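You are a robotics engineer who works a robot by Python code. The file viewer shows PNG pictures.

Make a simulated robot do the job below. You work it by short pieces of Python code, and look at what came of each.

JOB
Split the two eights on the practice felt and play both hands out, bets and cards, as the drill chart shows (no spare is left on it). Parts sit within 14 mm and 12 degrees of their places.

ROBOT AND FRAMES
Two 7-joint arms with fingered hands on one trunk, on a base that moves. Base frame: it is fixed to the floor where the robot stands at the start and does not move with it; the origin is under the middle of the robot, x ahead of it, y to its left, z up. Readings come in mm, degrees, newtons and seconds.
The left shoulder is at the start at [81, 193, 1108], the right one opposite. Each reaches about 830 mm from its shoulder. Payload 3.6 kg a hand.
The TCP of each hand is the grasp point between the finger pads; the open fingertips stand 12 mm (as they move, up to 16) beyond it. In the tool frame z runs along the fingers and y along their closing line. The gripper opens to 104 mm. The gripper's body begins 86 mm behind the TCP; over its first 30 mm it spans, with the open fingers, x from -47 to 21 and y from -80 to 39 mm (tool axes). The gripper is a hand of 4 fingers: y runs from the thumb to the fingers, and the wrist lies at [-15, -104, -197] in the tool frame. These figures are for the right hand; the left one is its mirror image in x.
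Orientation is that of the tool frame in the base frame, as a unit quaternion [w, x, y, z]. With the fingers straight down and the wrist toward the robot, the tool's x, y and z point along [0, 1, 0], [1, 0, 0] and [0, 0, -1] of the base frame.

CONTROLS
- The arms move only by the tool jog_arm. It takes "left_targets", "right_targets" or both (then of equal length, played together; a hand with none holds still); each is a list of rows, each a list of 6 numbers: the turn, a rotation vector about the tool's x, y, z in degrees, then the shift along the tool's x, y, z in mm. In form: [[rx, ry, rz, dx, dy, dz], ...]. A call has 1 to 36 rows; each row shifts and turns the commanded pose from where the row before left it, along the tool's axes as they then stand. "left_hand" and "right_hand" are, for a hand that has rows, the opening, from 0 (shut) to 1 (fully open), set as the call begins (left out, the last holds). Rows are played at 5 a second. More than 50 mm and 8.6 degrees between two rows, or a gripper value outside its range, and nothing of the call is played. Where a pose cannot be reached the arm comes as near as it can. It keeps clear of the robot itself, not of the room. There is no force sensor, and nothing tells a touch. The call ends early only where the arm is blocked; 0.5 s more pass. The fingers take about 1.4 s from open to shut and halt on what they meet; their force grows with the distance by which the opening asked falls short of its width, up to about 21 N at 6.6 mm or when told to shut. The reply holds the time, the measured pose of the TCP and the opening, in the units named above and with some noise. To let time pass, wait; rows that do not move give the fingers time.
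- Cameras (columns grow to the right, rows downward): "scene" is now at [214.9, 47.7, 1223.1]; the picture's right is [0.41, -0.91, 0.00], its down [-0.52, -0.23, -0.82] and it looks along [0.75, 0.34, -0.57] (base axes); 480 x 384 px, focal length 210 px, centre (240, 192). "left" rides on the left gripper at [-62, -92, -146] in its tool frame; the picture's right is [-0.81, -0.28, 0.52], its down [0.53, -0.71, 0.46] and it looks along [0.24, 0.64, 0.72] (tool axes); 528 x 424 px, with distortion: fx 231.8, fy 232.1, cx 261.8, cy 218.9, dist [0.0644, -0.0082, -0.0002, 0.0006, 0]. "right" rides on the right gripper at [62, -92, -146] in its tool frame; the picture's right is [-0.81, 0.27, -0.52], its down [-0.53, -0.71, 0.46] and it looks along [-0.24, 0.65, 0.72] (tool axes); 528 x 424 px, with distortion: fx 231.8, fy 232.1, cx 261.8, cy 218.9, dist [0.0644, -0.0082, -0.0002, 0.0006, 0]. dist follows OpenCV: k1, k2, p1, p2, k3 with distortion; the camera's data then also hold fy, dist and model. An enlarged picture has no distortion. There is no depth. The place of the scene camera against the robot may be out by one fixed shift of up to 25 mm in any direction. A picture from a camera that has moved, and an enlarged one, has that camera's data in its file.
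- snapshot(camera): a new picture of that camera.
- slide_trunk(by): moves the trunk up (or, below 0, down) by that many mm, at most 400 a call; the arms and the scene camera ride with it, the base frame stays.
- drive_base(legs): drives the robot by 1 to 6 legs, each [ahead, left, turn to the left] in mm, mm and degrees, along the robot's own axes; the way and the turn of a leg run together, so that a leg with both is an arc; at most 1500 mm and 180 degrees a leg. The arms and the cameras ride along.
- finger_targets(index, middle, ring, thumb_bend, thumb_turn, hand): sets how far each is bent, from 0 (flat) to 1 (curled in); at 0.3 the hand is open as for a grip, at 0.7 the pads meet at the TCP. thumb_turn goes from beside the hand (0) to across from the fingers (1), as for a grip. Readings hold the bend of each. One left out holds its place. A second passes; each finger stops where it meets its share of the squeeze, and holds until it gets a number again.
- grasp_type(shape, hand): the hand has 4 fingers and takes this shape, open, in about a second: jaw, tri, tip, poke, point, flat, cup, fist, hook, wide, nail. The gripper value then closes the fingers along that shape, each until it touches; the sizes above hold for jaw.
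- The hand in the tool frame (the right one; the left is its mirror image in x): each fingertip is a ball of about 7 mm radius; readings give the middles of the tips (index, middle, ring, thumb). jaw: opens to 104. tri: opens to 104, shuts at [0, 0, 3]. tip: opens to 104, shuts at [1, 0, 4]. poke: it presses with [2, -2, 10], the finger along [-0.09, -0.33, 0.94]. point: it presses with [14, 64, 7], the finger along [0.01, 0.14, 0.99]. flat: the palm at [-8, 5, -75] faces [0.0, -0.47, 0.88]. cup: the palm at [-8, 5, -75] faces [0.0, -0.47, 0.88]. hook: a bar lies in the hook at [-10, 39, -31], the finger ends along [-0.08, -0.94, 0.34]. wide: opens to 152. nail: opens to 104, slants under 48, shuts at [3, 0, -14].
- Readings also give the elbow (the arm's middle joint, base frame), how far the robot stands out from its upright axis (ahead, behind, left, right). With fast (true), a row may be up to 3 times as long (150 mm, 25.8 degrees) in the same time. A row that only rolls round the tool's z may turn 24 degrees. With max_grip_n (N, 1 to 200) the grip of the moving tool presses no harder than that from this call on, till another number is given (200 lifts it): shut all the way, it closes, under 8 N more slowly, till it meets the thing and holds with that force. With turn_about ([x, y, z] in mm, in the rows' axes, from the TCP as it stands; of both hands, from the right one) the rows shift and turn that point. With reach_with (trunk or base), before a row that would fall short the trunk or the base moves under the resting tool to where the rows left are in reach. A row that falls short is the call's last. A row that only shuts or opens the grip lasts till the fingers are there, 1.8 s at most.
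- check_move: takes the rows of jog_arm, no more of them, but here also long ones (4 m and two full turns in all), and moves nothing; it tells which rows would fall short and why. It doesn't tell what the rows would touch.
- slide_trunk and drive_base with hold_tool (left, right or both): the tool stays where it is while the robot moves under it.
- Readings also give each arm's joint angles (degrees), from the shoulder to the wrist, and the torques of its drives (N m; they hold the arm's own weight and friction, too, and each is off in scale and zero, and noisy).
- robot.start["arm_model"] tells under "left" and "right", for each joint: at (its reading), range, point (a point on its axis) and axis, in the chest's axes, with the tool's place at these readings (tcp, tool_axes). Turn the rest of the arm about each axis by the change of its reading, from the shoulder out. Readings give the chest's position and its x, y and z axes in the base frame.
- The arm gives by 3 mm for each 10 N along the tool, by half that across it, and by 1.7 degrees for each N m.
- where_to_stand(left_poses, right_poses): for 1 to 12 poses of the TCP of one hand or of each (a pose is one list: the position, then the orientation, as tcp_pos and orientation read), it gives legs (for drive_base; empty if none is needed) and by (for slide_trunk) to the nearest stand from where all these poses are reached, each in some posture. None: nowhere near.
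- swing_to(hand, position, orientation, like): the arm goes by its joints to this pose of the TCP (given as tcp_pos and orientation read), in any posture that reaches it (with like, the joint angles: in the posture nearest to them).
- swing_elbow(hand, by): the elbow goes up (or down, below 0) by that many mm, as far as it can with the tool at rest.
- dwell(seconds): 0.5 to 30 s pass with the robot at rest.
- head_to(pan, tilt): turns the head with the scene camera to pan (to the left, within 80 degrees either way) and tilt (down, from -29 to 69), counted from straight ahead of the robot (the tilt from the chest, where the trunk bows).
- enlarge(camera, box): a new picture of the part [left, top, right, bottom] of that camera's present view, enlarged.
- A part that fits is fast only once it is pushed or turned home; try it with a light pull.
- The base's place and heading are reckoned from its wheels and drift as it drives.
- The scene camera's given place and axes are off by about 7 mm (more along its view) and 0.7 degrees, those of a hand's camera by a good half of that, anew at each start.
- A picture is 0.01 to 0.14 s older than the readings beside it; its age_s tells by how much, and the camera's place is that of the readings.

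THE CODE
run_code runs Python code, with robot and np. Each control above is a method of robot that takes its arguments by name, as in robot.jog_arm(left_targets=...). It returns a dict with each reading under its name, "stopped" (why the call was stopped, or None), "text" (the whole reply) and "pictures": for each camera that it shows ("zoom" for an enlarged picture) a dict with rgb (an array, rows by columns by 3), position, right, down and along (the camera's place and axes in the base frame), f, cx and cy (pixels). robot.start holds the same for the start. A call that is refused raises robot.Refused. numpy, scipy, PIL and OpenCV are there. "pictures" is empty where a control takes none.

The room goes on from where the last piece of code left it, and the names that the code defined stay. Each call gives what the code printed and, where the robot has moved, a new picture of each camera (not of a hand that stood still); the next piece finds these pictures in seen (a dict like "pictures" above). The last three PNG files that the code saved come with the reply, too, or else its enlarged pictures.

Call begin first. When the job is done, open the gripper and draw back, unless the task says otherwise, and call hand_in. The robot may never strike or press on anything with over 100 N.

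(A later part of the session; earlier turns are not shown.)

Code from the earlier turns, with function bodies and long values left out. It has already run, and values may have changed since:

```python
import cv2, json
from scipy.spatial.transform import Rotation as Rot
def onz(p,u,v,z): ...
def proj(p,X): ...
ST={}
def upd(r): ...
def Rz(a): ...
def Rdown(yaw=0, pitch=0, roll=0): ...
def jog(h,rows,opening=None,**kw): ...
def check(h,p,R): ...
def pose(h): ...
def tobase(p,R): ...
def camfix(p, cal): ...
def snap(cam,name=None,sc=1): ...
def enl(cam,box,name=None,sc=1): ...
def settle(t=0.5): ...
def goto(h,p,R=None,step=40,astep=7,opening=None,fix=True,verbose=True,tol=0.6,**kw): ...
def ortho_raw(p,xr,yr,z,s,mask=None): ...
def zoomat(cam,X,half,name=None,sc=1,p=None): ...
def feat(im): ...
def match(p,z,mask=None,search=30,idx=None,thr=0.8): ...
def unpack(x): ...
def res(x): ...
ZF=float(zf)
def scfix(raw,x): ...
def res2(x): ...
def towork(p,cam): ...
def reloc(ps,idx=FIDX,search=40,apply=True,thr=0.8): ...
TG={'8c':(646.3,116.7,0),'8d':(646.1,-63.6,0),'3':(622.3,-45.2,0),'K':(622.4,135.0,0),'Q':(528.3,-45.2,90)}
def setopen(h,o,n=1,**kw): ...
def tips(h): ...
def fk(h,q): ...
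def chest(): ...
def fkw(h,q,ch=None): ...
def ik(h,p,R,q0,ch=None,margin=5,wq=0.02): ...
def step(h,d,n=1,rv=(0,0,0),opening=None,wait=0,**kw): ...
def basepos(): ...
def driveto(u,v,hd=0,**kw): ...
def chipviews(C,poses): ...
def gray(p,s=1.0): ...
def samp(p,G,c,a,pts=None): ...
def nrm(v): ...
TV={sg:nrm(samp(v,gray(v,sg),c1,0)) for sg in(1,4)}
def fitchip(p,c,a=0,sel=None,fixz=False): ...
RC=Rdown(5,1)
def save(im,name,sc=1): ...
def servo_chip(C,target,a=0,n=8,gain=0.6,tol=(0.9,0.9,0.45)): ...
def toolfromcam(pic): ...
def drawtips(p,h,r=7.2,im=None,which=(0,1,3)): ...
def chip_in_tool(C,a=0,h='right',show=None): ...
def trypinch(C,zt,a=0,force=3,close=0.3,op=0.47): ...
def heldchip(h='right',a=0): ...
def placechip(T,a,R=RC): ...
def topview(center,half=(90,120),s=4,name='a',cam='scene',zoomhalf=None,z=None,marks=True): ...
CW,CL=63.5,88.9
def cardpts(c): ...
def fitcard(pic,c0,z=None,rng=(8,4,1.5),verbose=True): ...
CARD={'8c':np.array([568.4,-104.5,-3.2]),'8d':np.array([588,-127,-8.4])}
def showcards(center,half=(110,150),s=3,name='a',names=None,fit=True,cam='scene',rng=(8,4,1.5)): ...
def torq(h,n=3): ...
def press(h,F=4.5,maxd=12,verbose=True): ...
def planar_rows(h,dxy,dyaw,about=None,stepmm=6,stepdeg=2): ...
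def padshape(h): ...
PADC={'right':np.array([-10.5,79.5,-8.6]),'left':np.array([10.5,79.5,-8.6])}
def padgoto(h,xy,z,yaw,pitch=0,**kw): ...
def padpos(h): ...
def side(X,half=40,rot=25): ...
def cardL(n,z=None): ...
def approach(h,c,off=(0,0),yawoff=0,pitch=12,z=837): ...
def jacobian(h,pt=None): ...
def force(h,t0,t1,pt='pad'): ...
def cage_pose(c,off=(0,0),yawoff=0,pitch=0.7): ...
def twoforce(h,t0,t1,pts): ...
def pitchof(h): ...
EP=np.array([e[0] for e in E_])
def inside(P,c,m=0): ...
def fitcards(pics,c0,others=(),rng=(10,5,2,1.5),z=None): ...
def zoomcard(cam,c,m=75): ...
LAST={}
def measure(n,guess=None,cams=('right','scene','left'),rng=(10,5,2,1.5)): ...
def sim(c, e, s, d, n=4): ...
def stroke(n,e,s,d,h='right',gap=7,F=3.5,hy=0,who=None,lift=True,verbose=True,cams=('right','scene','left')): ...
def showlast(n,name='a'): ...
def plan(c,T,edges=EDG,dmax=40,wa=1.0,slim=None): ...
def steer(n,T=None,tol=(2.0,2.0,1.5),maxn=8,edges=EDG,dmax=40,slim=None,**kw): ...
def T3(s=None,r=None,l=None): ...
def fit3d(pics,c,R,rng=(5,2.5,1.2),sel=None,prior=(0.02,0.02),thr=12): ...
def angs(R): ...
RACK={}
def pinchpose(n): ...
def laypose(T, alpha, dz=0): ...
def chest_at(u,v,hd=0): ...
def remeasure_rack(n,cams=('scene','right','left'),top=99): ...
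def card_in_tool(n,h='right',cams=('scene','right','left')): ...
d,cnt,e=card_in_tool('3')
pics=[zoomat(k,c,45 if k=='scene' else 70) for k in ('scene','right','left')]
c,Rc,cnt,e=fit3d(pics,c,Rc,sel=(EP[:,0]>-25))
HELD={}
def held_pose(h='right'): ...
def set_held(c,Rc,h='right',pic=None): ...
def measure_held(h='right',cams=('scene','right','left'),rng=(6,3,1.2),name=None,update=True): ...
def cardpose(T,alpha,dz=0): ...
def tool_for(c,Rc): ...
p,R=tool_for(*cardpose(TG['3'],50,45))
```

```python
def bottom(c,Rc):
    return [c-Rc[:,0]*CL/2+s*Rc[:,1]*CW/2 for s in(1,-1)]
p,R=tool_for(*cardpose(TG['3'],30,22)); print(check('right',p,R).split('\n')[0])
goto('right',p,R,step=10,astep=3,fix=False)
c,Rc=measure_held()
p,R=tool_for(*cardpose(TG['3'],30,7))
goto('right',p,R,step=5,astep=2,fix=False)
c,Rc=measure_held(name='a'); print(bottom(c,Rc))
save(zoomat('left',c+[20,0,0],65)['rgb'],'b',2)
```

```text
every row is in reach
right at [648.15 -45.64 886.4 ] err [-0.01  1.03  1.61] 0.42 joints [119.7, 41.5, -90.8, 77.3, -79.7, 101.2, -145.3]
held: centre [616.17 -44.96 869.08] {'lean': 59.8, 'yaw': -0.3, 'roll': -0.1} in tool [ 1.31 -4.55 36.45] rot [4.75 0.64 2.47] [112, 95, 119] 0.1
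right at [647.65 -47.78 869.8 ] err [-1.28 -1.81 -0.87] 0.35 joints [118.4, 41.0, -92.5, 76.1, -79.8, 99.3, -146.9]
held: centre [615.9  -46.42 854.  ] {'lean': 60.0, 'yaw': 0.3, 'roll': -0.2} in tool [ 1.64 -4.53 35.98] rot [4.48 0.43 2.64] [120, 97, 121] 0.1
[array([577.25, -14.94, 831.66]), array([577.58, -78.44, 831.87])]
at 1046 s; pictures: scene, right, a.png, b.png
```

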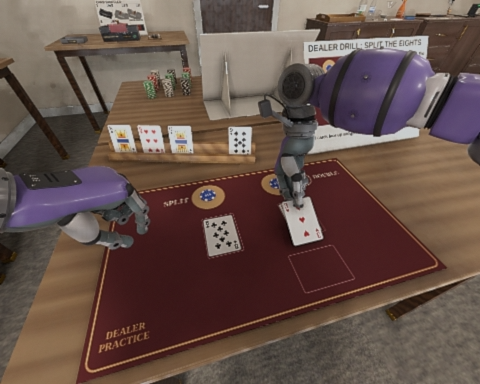

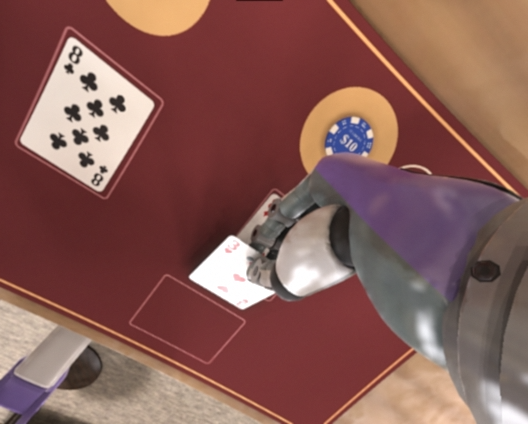

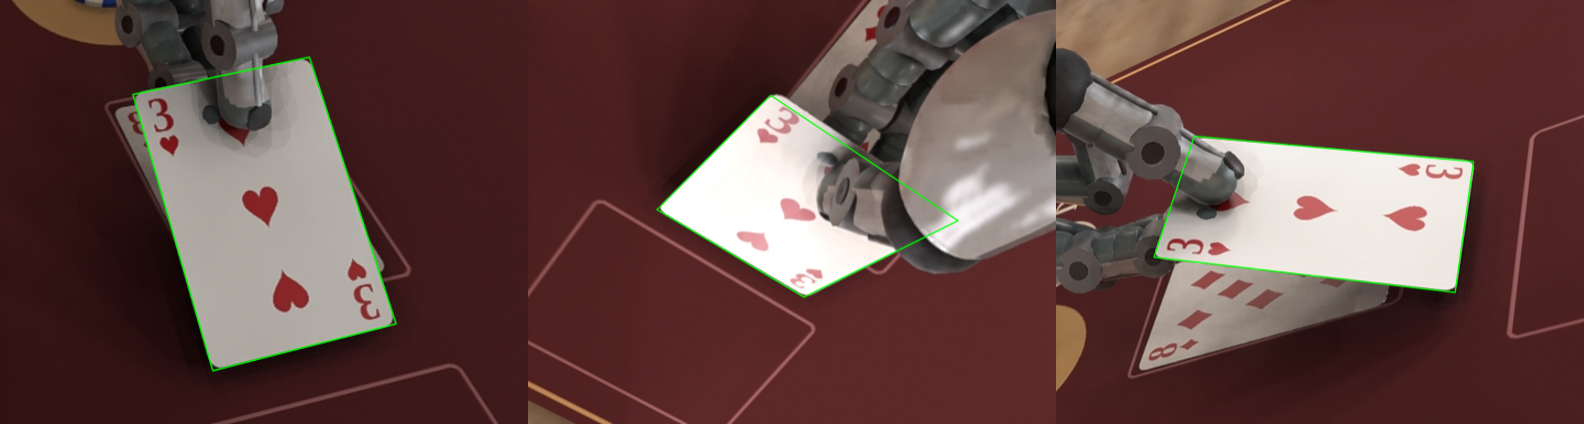

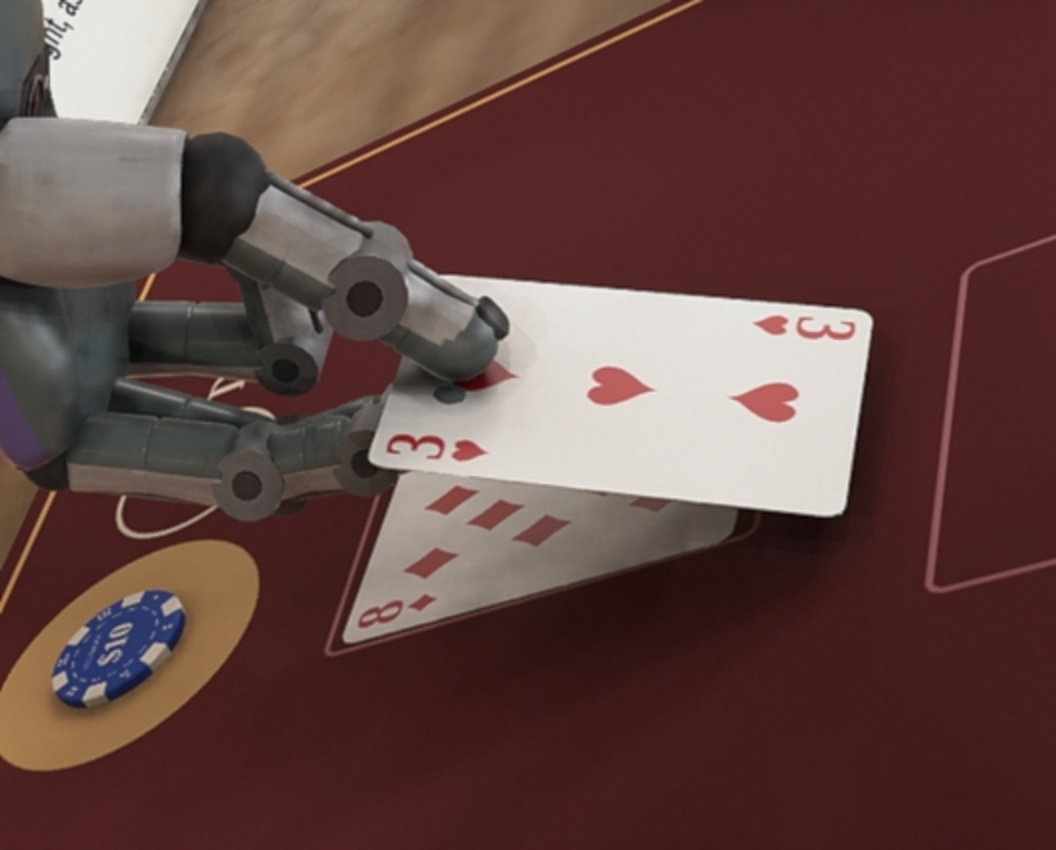

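```python
def release_card(T,c,Rc,h='right'):
    hd=Rz(T[2])[:,0]; b=np.mean(bottom(c,Rc),0); bt=np.r_[T[:2],ZF+0.3]-hd*CL/2
    step(h,(bt-b)*[0.8,0.8,1],4); settle()
    c,Rc=measure_held(h); print(bottom(c,Rc))
    dz=min(q[2] for q in bottom(c,Rc))-ZF
    if dz>1.2: step(h,[0,0,-dz+0.3],2); settle()
    ims=[]
    def sh(): ims.append(zoomat('left',np.r_[T[:2],ZF+15]+hd*15,60)['rgb'])
    setopen(h,0.07); settle(); setopen(h,0.15); settle(); sh()
    p=pose(h)[0]; print('opened',p,tips(h)[:2])
    step(h,[0,0,852.5-p[2]],6); settle(); sh(); print('lowered',pose(h)[0],tips(h)[:2])
    step(h,hd*14,7); settle(); sh()
    step(h,hd*14,7); settle(); sh()
    step(h,hd*5+[0,0,30],4); settle()
    save(np.vstack([np.hstack(ims[:2]),np.hstack(ims[2:])]),'a',1.3)
release_card(np.array(TG['3']),c,Rc)
CARD['3']=np.array(TG['3'],float)
print(measure('3'),LAST['cnt'],measure('8d'),LAST['cnt']); showlast('3','b')
```

```text
held: centre [616.   -45.13 846.7 ] {'lean': 61.1, 'yaw': 0.3, 'roll': -0.2} in tool [ 1.12 -5.96 36.48] rot [5.57 0.4  2.67] [123, 97, 119] 0.1
[array([576.92, -13.7 , 825.07]), array([577.27, -77.2 , 825.35])]
opened [649.33 -45.4  862.1 ] [[653.76 -36.06 847.33]
 [655.64 -52.81 847.07]]
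lowered [649.92 -44.62 854.3 ] [[654.35 -35.28 839.53]
 [656.23 -52.02 839.27]]
[631.36 -49.16  -1.51] [41, 41, 40] [646.04 -61.14  -1.31] [14, 77, 77]
at 1059 s; pictures: scene, right, a.png, b.png
```

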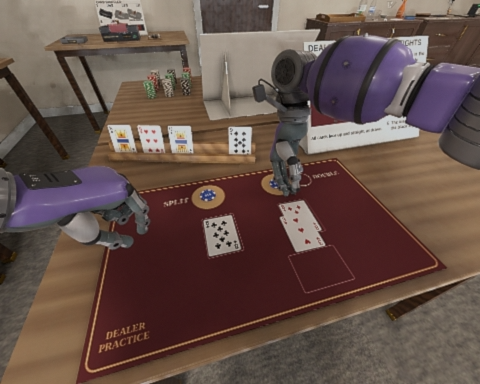

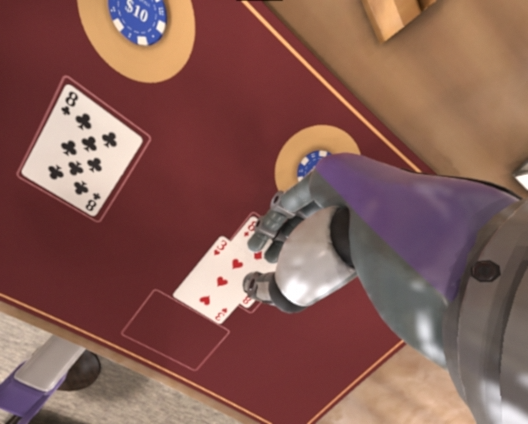

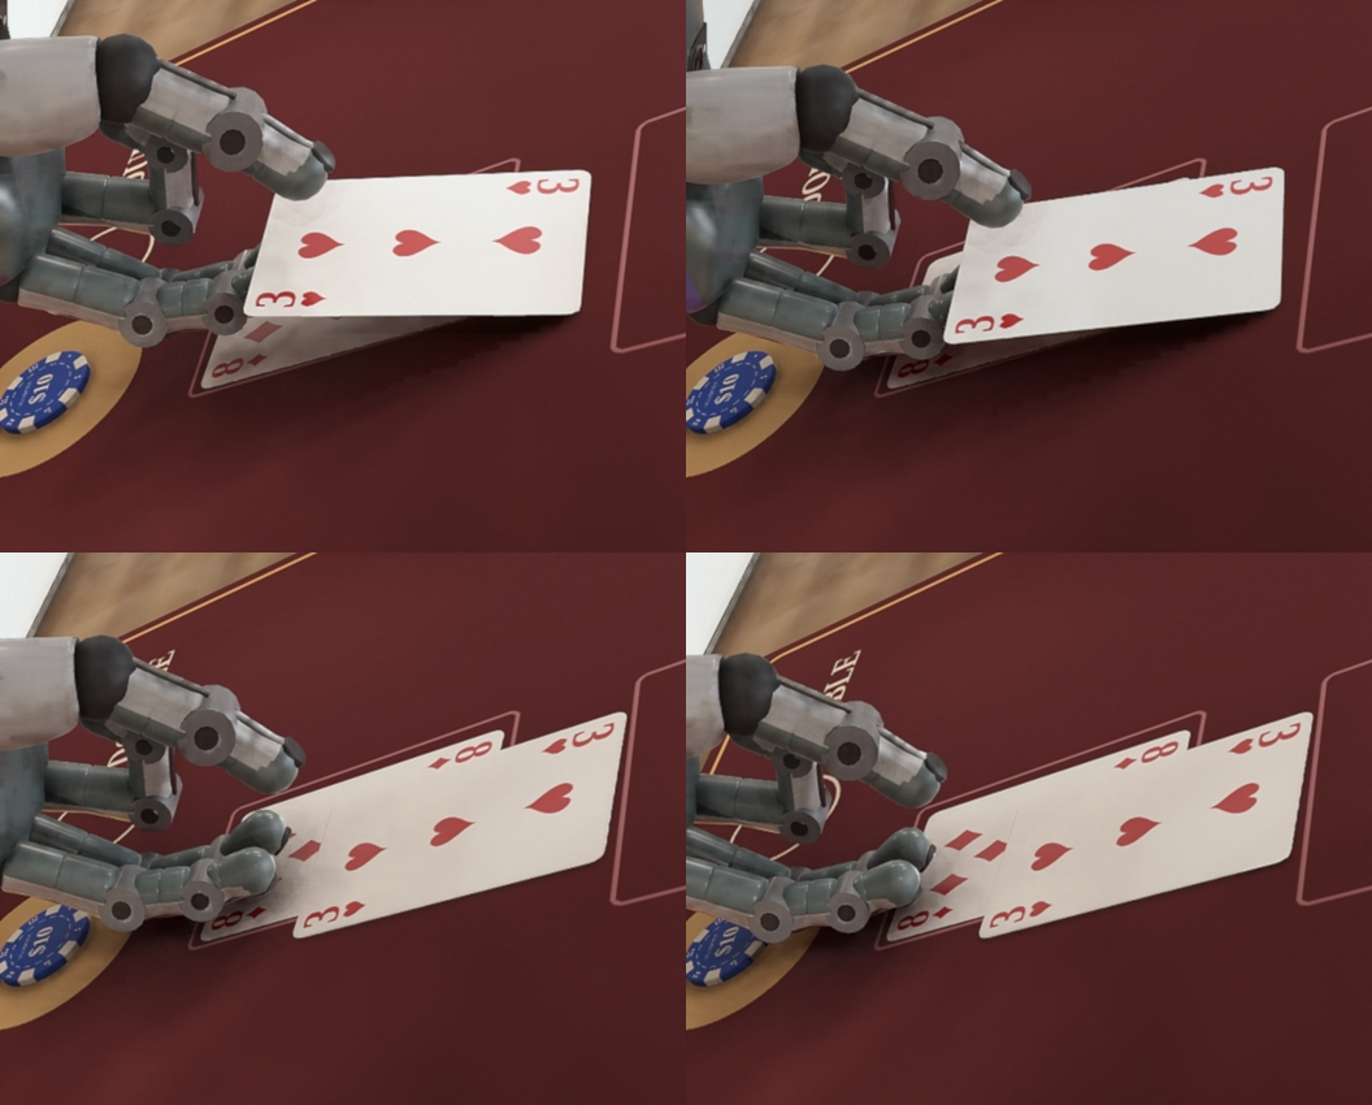

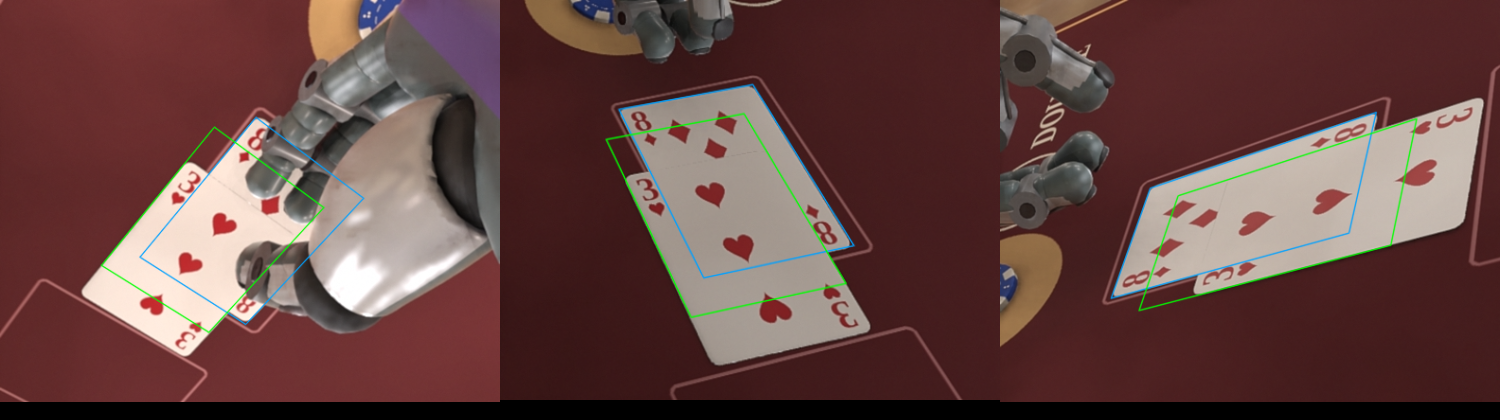

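```python
step('right',[0,0,50],3)
goto('right',[720,-120,930],Rdown(0,-5),fix=False)
goto('left',[700,330,980],Rdown(-45,0),fix=False)
upd(robot.grasp_type(shape='tip',hand='right')); setopen('right',0.4,max_grip_n=200)
driveto(20,110)
robot.head_to(pan=-8,tilt=45); settle()
goto('right',[540,-200,900],Rdown(0,-5),fix=False)
reloc([snap('scene'),snap('right')])
print(measure('3',np.array([612,-49,-1.5])),LAST['cnt'],measure('8d'),LAST['cnt']); showlast('3','b')
```

```text
right at [ 720.53 -120.84  930.6 ] err [ 0.53 -0.84  0.6 ] 0.31 joints [123.9, 67.1, -87.6, 107.3, -109.4, 69.4, -136.7]
left at [701.09 328.27 981.6 ] err [ 1.09 -1.73  1.6 ] 0.68 joints [-17.3, 127.8, 49.6, 108.3, 111.1, -40.2, -0.4]
drive None (array([ 19.23, 114.79]), np.float64(0.04278843143592681))
right at [ 542.9  -199.34  898.5 ] err [ 2.9   0.66 -1.5 ] 0.17 joints [120.1, 74.3, -88.7, 112.8, -112.0, 64.9, -136.9]
reloc n 8 shift at centre [-1.69 -0.72] yaw -0.03 rms 0.52
[610.91 -48.25  -1.47] [84, 87, 31] [646.78 -61.09  -1.5 ] [87, 84, 49]
at 1072 s; pictures: scene, right, left, b.png
```

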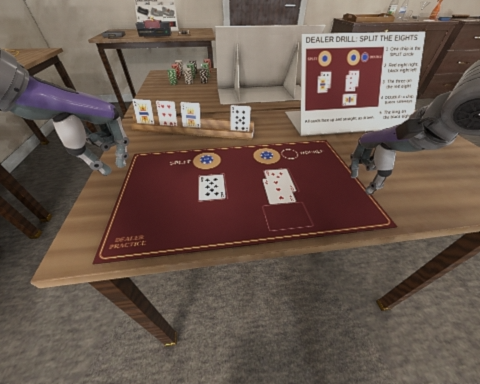

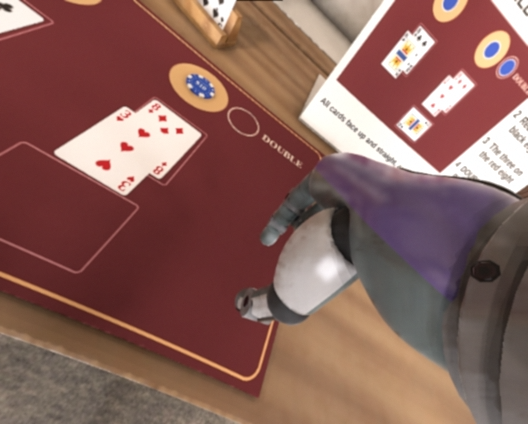

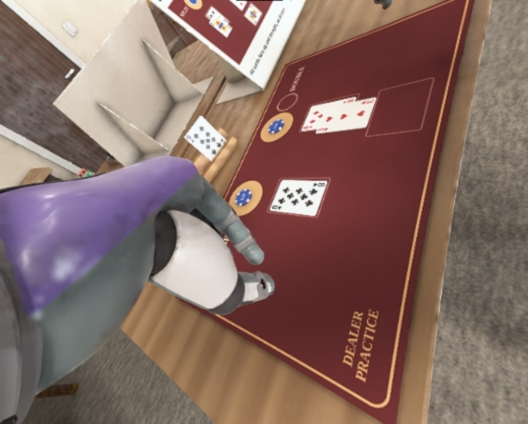

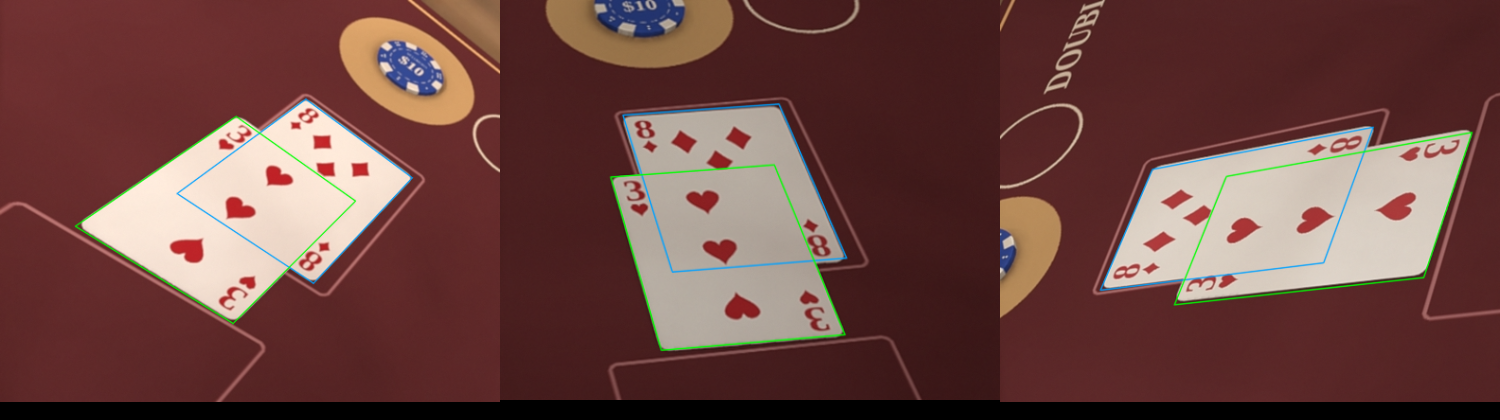

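```python
stroke('3',(0,1),-6,4.0,F=3)
print(measure('8d'))
stroke('3',(1,0),-6,TG['3'][0]-CARD['3'][0],F=3)
print(measure('8d'))
goto('right',[540,-200,900],Rdown(0,-5),fix=False,verbose=False)
print(measure('3')-TG['3'],LAST['cnt'],measure('8d')-TG['8d'],LAST['cnt']); showlast('3','b')
```

```text
3 (0, 1) s -6.0/-5.4 d 4.0/4.5 F -4.7 -> [610.08 -44.07  -0.52] pred [611.01 -43.76  -0.83] reach 2.0 [90, 91, 52]
[645.63 -61.76  -1.07]
3 (1, 0) s -6.0/-4.5 d 12.2/11.7 F -4.2 -> [622.9  -42.35   3.46] pred [621.7  -44.07   0.77] reach 0.7 [73, 74, 31]
[646.56 -62.17  -0.65]
[0.78 2.76 3.61] [86, 86, 37] [ 0.31  2.82 -1.61] [84, 84, 43]
at 1108 s; pictures: scene, b.png
```

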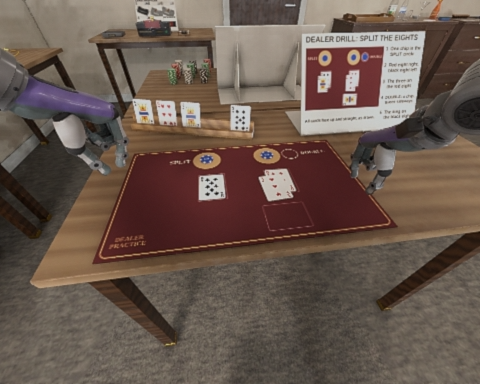

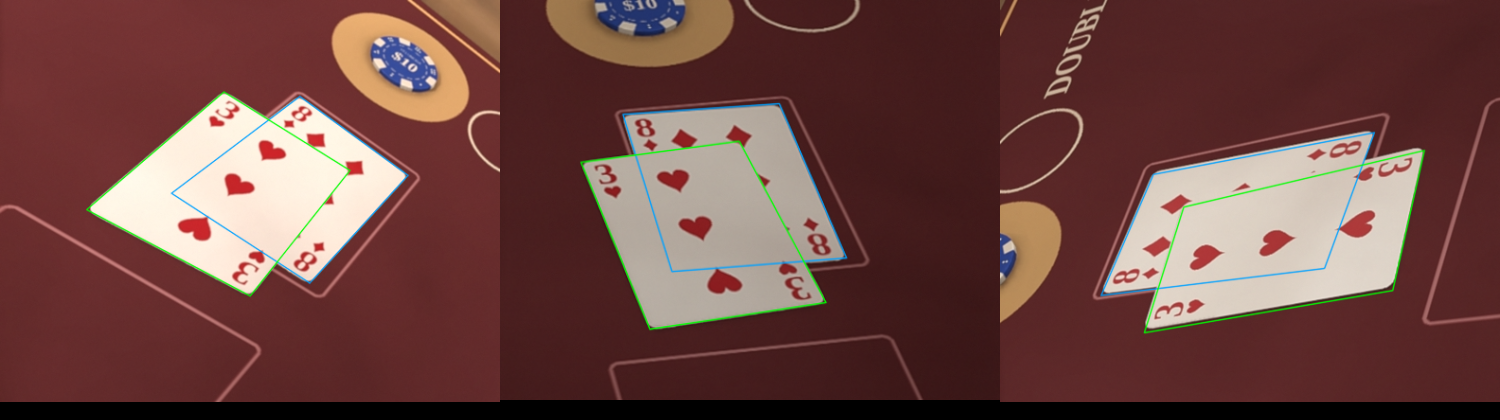

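```python
stroke('3',(0,-1),30,6.0,F=3)
goto('right',[560,-200,900],Rdown(0,-5),fix=False,verbose=False) if step('right',[0,0,25],2) else None
print(measure('3')-TG['3'],LAST['cnt'],measure('8d')-TG['8d'],LAST['cnt'])
zz=showcards((650,30),half=(160,200),name='a')
```

```text
3 (0, -1) s 30.0/30.4 d 6.0/5.0 F -3.2 -> [622.38 -45.26   1.84] pred [623.23 -45.95   0.77] reach 1.0 [70, 70, 32]
[-0.06 -0.7   1.76] [84, 84, 75] [-0.29  2.06 -1.83] [83, 83, 65]
at 1130 s; pictures: scene, right, a.png
```

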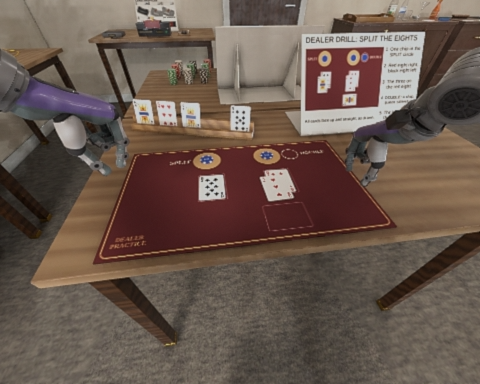

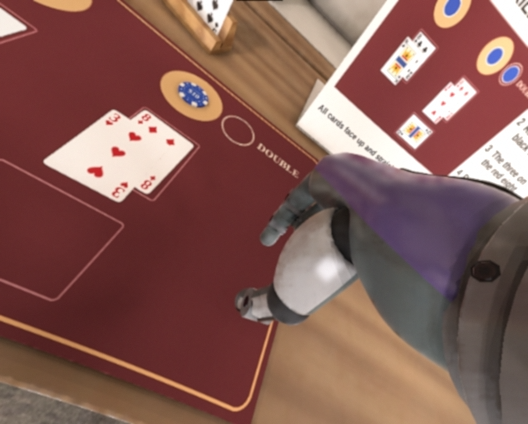

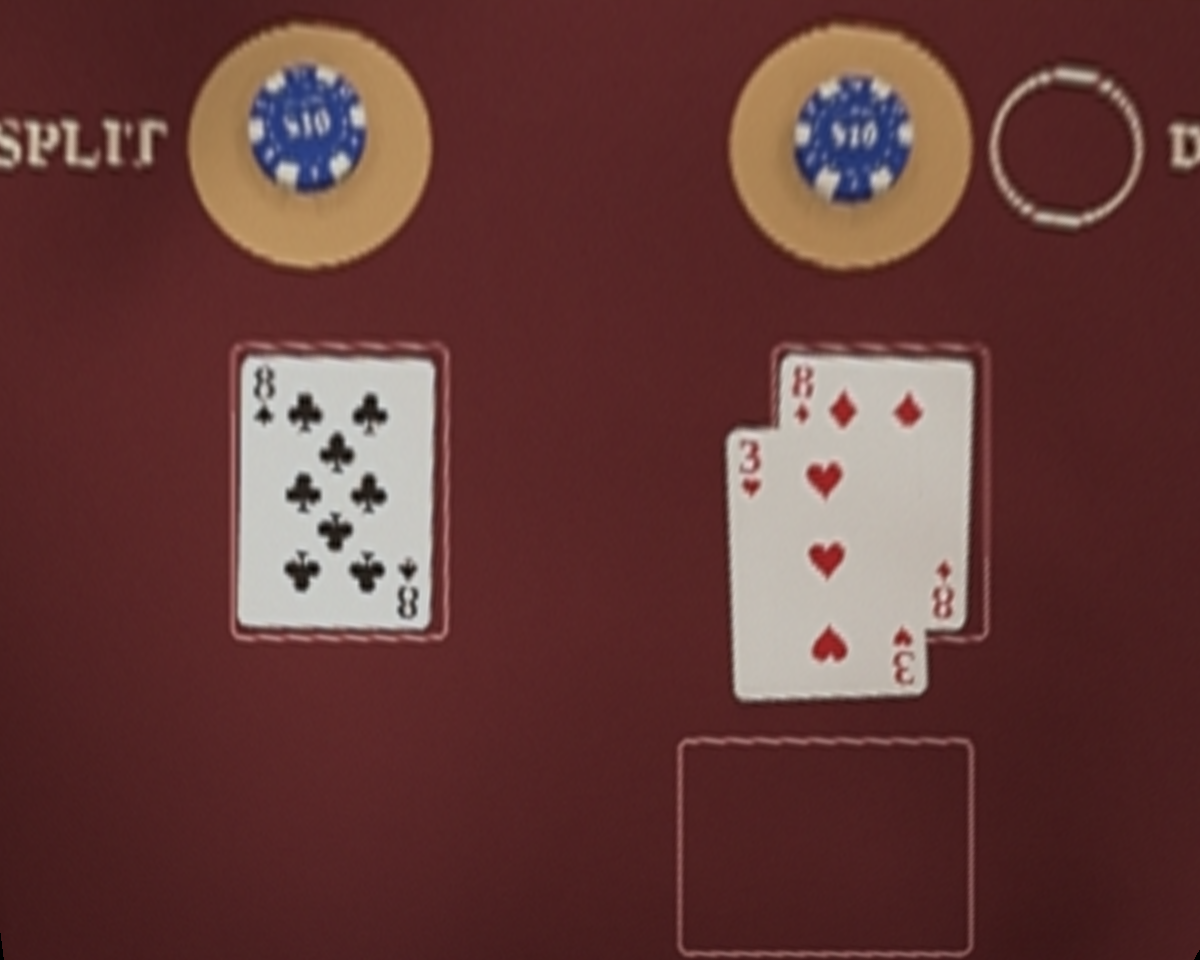

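```python
goto('right',[520,-120,1000],Rdown(8,0),fix=False)
goto('left',[450,490,1020],Rdown(0,0),fix=False)
upd(robot.grasp_type(shape='tri',hand='right')); PADC['right']=np.zeros(3); setopen('right',0.5)
driveto(120,-480)
driveto(255,-480)
robot.head_to(pan=-22,tilt=35); settle()
reloc([snap('left')])
goto('right',[870,-760,930],Rdown(8),fix=False)
goto('right',[900,-745,885],Rdown(10,-10),fix=False)
v2=zoomat('right',[940,-698,831],44,'a',2); print(ST['right_joint angles'])
```

```text
right at [ 519.8  -121.08  997.5 ] err [-0.2  -1.08 -2.5 ] 0.3 joints [128.3, 69.7, -80.5, 122.8, -106.1, 75.9, -132.9]
left at [ 449.61  491.03 1023.3 ] err [-0.39  1.03  3.3 ] 0.31 joints [18.0, 82.2, 42.2, 123.5, 81.0, -84.9, 28.5]
drive None (array([ 116.59, -476.7 ]), np.float64(-0.18966545543286095))
drive None (array([ 254.97, -482.49]), np.float64(-0.2896654554328606))
reloc n 4 shift at centre [ 9.73 -4.49] yaw -0.13 rms 0.29
right at [ 867.65 -760.1   931.6 ] err [-2.35 -0.1   1.6 ] 0.2 joints [119.3, 60.7, -82.8, 97.5, -109.4, 62.7, -148.0]
right at [ 901.8  -742.44  883.4 ] err [ 1.8   2.56 -1.6 ] 0.16 joints [118.0, 47.5, -86.5, 78.0, -102.7, 64.6, -157.7]
[118.0, 47.5, -86.5, 78.0, -102.7, 64.6, -157.7]
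at 1149 s; pictures: scene, right, left, a.png
```

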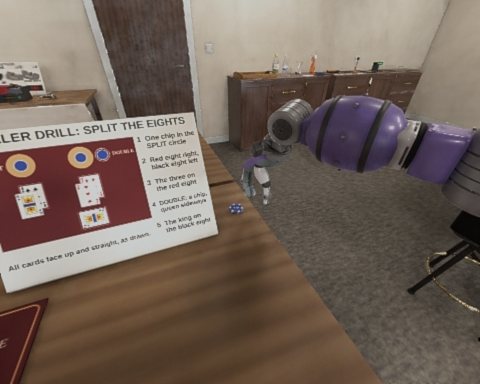

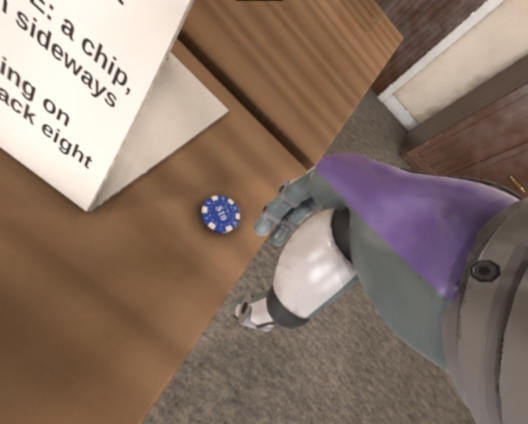

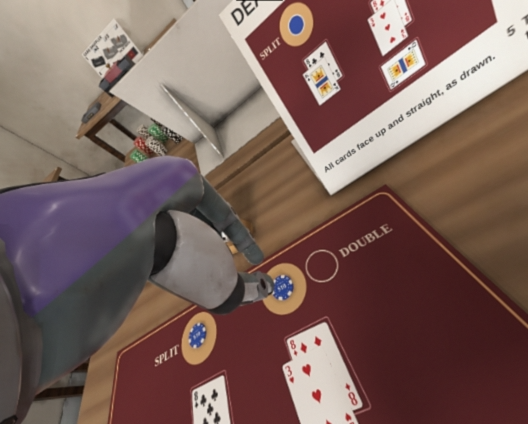

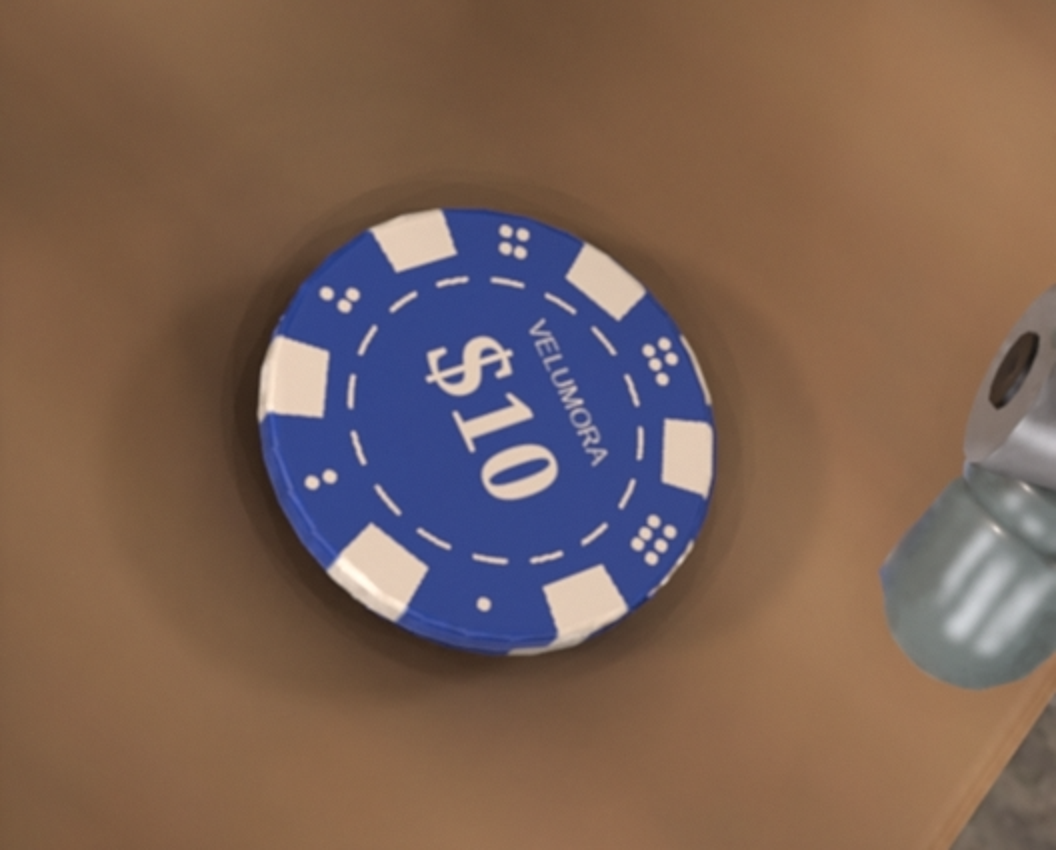

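```python
c0=onz(v2,495/2,418/2,831)
G=gray(v2,3); sc_=[(np.corrcoef(nrm(samp(v2,G,c0,a)),TV[4])[0,1],a) for a in range(-180,180,3)]
a0=max(sc_)[1]; x,e=fitchip(v2,c0,a0); print(max(sc_),x,e)
C2=x[:3].copy(); A2=x[3]
zS=zoomat('scene',C2,22,'a',2)
goto('right',[850,-730,880],Rdown(0,10),fix=False,verbose=False)
v3=zoomat('right',C2,44,'b',2); print(fitchip(v3,C2,A2))
```

```text
(np.float64(0.951581448977425), -42) [ 938.88 -696.03  831.39  -40.48] 0.01636773253759366
(array([ 938.68, -696.81,  830.66,  -40.46]), 0.04183406861972111)
at 1151 s; pictures: scene, right, a.png, b.png
```

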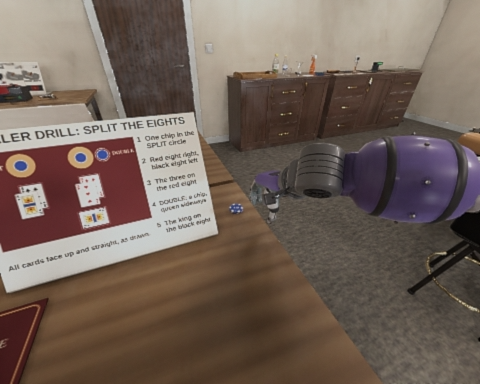

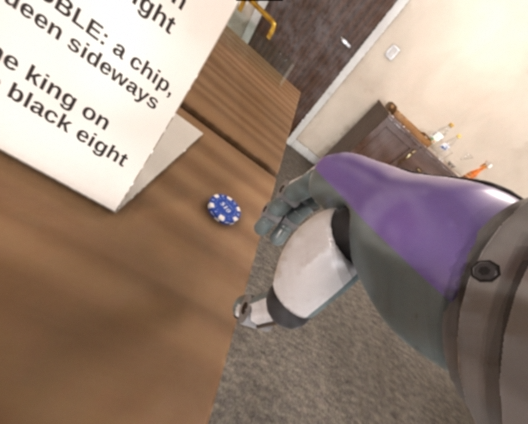

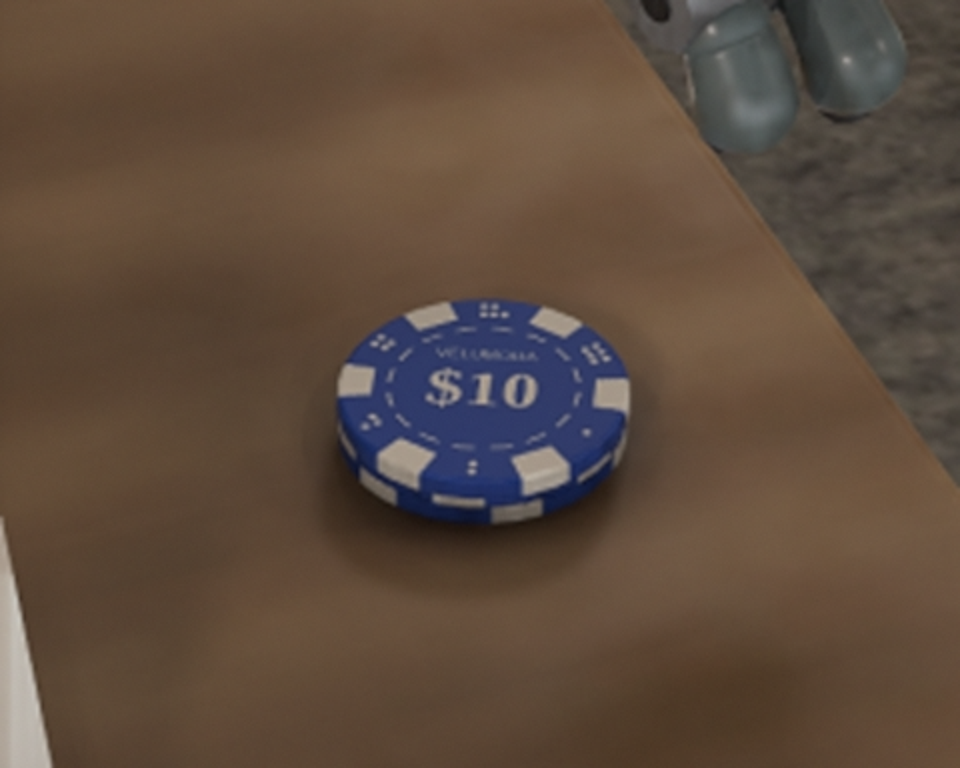

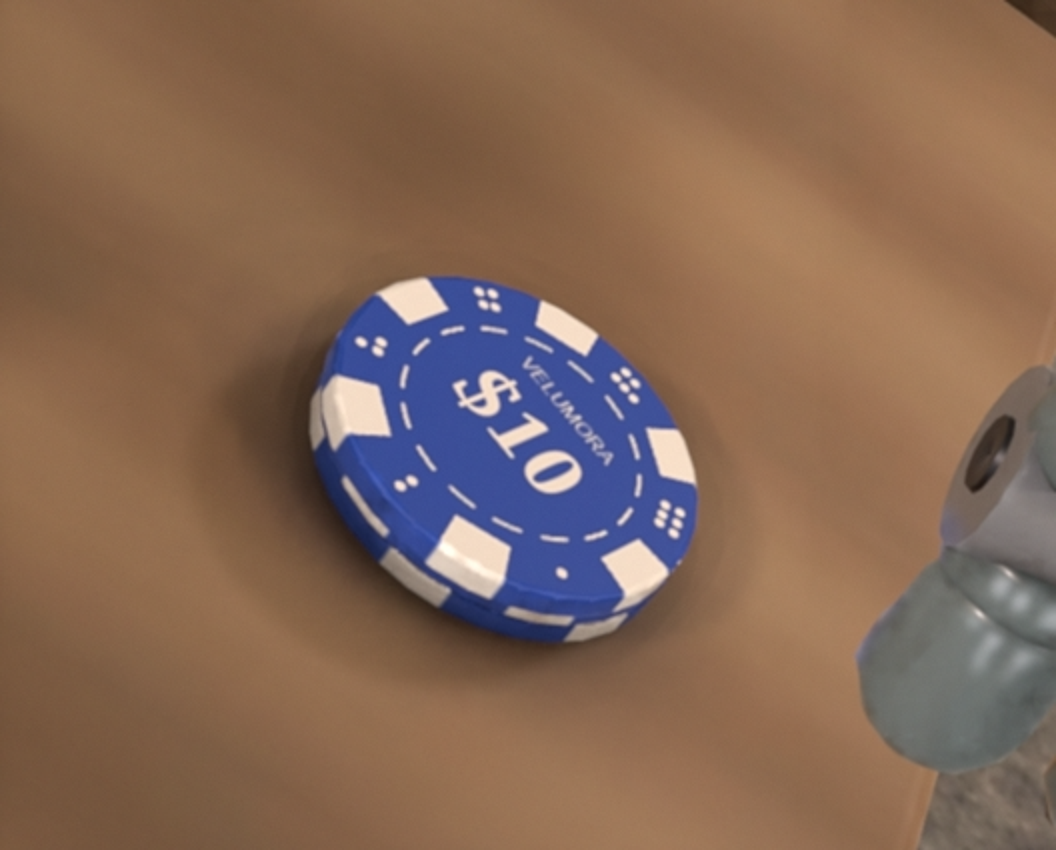

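```python
C2=np.array([938.8,-696.4,831.0])
goto('right',[900,-705,875],RC,fix=False,opening=0.47,verbose=False)
goto('right',[C2[0]-0.7,C2[1],868],RC,fix=False,verbose=False)
goto('right',[C2[0]-0.7,C2[1],847],RC,step=10,fix=False)
trypinch(C2,3.0,a=A2,force=2)
for i in range(2):
    settle(2); print(heldchip(a=A2),ST['right_opening'],ST['right_fingertips'])
```

```text
right at [ 937.47 -694.22  848.  ] err [-0.63  2.18  1.  ] 0.35 joints [113.1, 42.9, -88.5, 80.5, -119.7, 53.4, -139.0]
chip in tool [-1.96  0.28 17.55] world [ 937.23 -696.19  830.99  -40.43] fit 0.106 
chip in tool [-0.63  1.18 11.01] world [ 938.1  -696.34  830.64  -40.56] fit 0.108 
chip in tool [-1.14  1.63  9.01] world [ 937.92 -696.18  830.65  -40.51] fit 0.113 
chip in tool [-0.73  0.72  8.03] world [ 937.73 -696.04  831.1   -40.52] fit 0.114 
chip in tool [-0.67  0.75  8.05] world [ 937.75 -696.    831.09  -40.52] fit 0.114 
chip in tool [0.35 1.24 5.17] world [ 938.27 -696.95  830.52  -40.57] fit 0.123 
chip in tool [0.06 2.2  3.83] world [ 937.93 -695.52  830.82  -40.56] fit 0.136 
chip in tool [0.46 1.27 2.78] world [ 938.95 -696.13  831.06  -40.53] fit 0.145 
closed 35.1 [[8.9, 23.1, 4.1], [-8.3, 22.9, 3.4], [-24.9, -7.2, -57.7], [0.7, -26.7, 3.4]] None
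(array([ 0.49, -1.5 ,  2.54]), array([ 936.18, -696.37,  831.36,  -39.22]), 0.16925576724273167, '')
lifted 35.2 [[8.7, 22.3, 4.5], [-8.3, 22.9, 3.4], [-24.1, -5.2, -59.3], [1.2, -27.2, 2.8]]
(array([ 0.18, -1.67,  2.66]), np.float64(-38.766011737242515), 0.1526520647061717) 33.2 [[8.4, 22.8, 3.6], [-8.0, 24.4, 4.4], [-24.1, -5.2, -59.3], [-2.0, -25.5, 3.9]]
(array([ 0.29, -1.56,  2.6 ]), np.float64(-39.32719616246076), 0.15909936946294911) 35.1 [[8.4, 22.8, 3.6], [-8.1, 22.4, 4.3], [-24.1, -5.2, -59.3], [0.1, -26.7, 2.4]]
at 1172 s; pictures: scene, right, a.png, b.png
```

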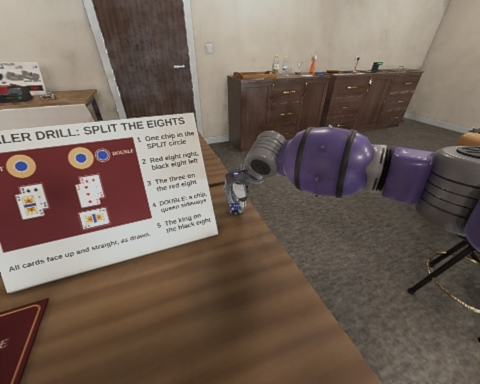

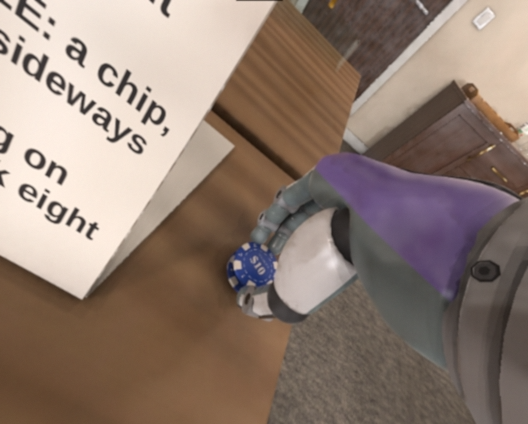

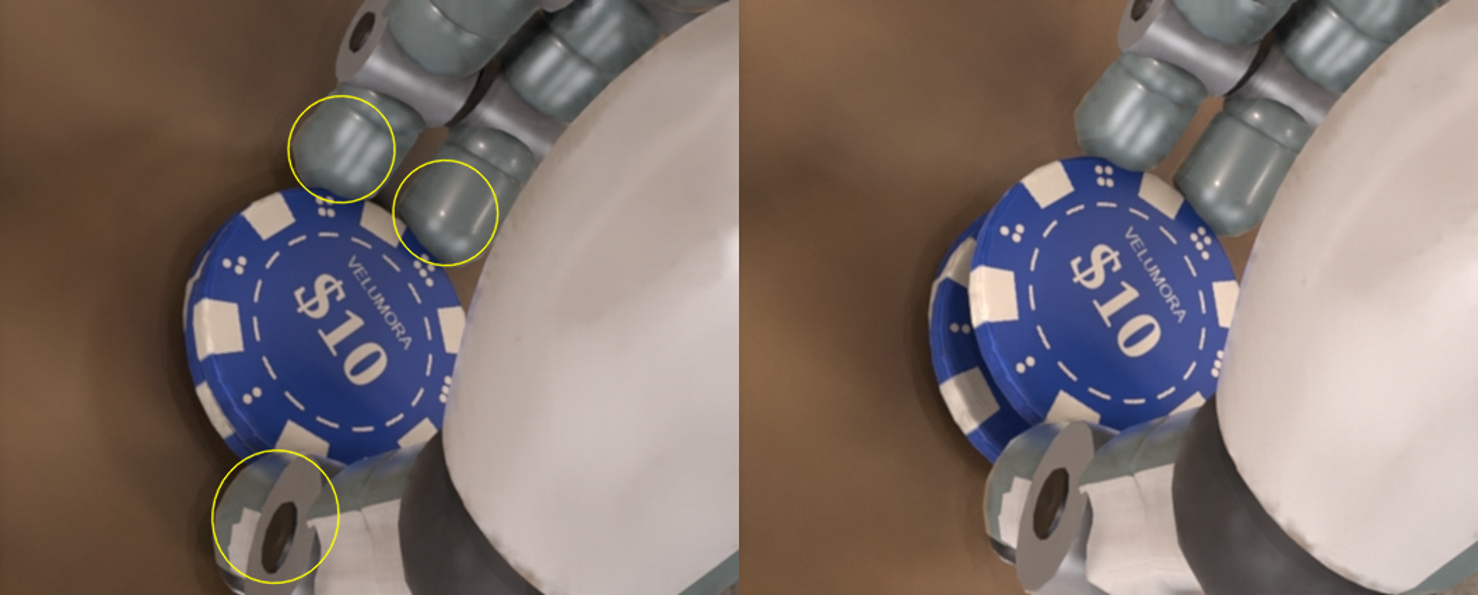

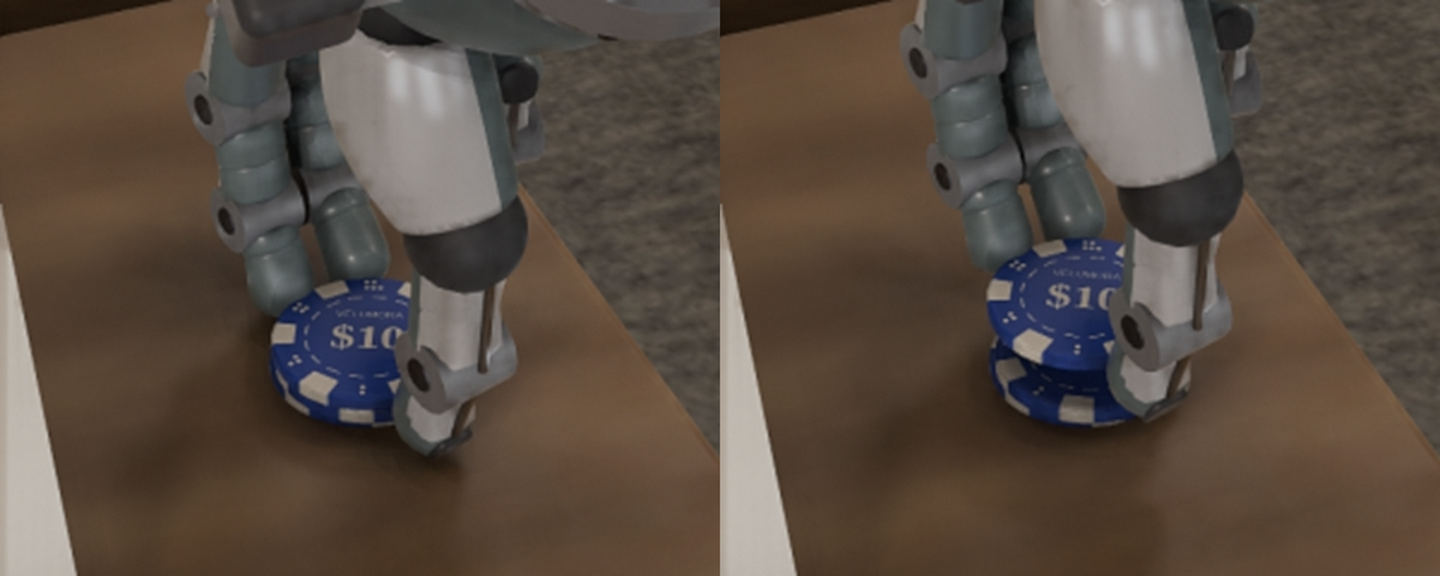

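```python
step('right',[0,0,35],4)
goto('right',[800,-700,880],RC,step=20,fix=False,verbose=False)
goto('right',[770,-640,880],RC,step=20,fix=False,verbose=False)
zk=zoomat('scene',C2,22,'c',1.5)
print(heldchip(a=A2),ST['right_opening'])
driveto(200,-480)
driveto(190,-20)
robot.head_to(pan=0,tilt=45); settle()
reloc([snap('scene'),snap('right')])
print(heldchip(a=A2),ST['right_opening'],pose('right')[0],pose('left')[0])
```

```text
(array([ 0.2 , -1.43,  2.87]), np.float64(-39.794658880758156), 0.18960081413981456) 35.1
drive None (array([ 199.7 , -475.26]), np.float64(-0.02320937631620623))
drive None (array([190.63, -17.65]), np.float64(-0.12320937631620588))
reloc n 10 shift at centre [-1.22  1.44] yaw -0.1 rms 0.19
(array([ 0.77, -1.81,  2.68]), np.float64(-39.765667362790616), 0.06450069028768313) 32.5 [ 697.76 -168.41  879.6 ] [ 622.11  359.32 1022.5 ]
at 1186 s; pictures: scene, right, left, c.png
```

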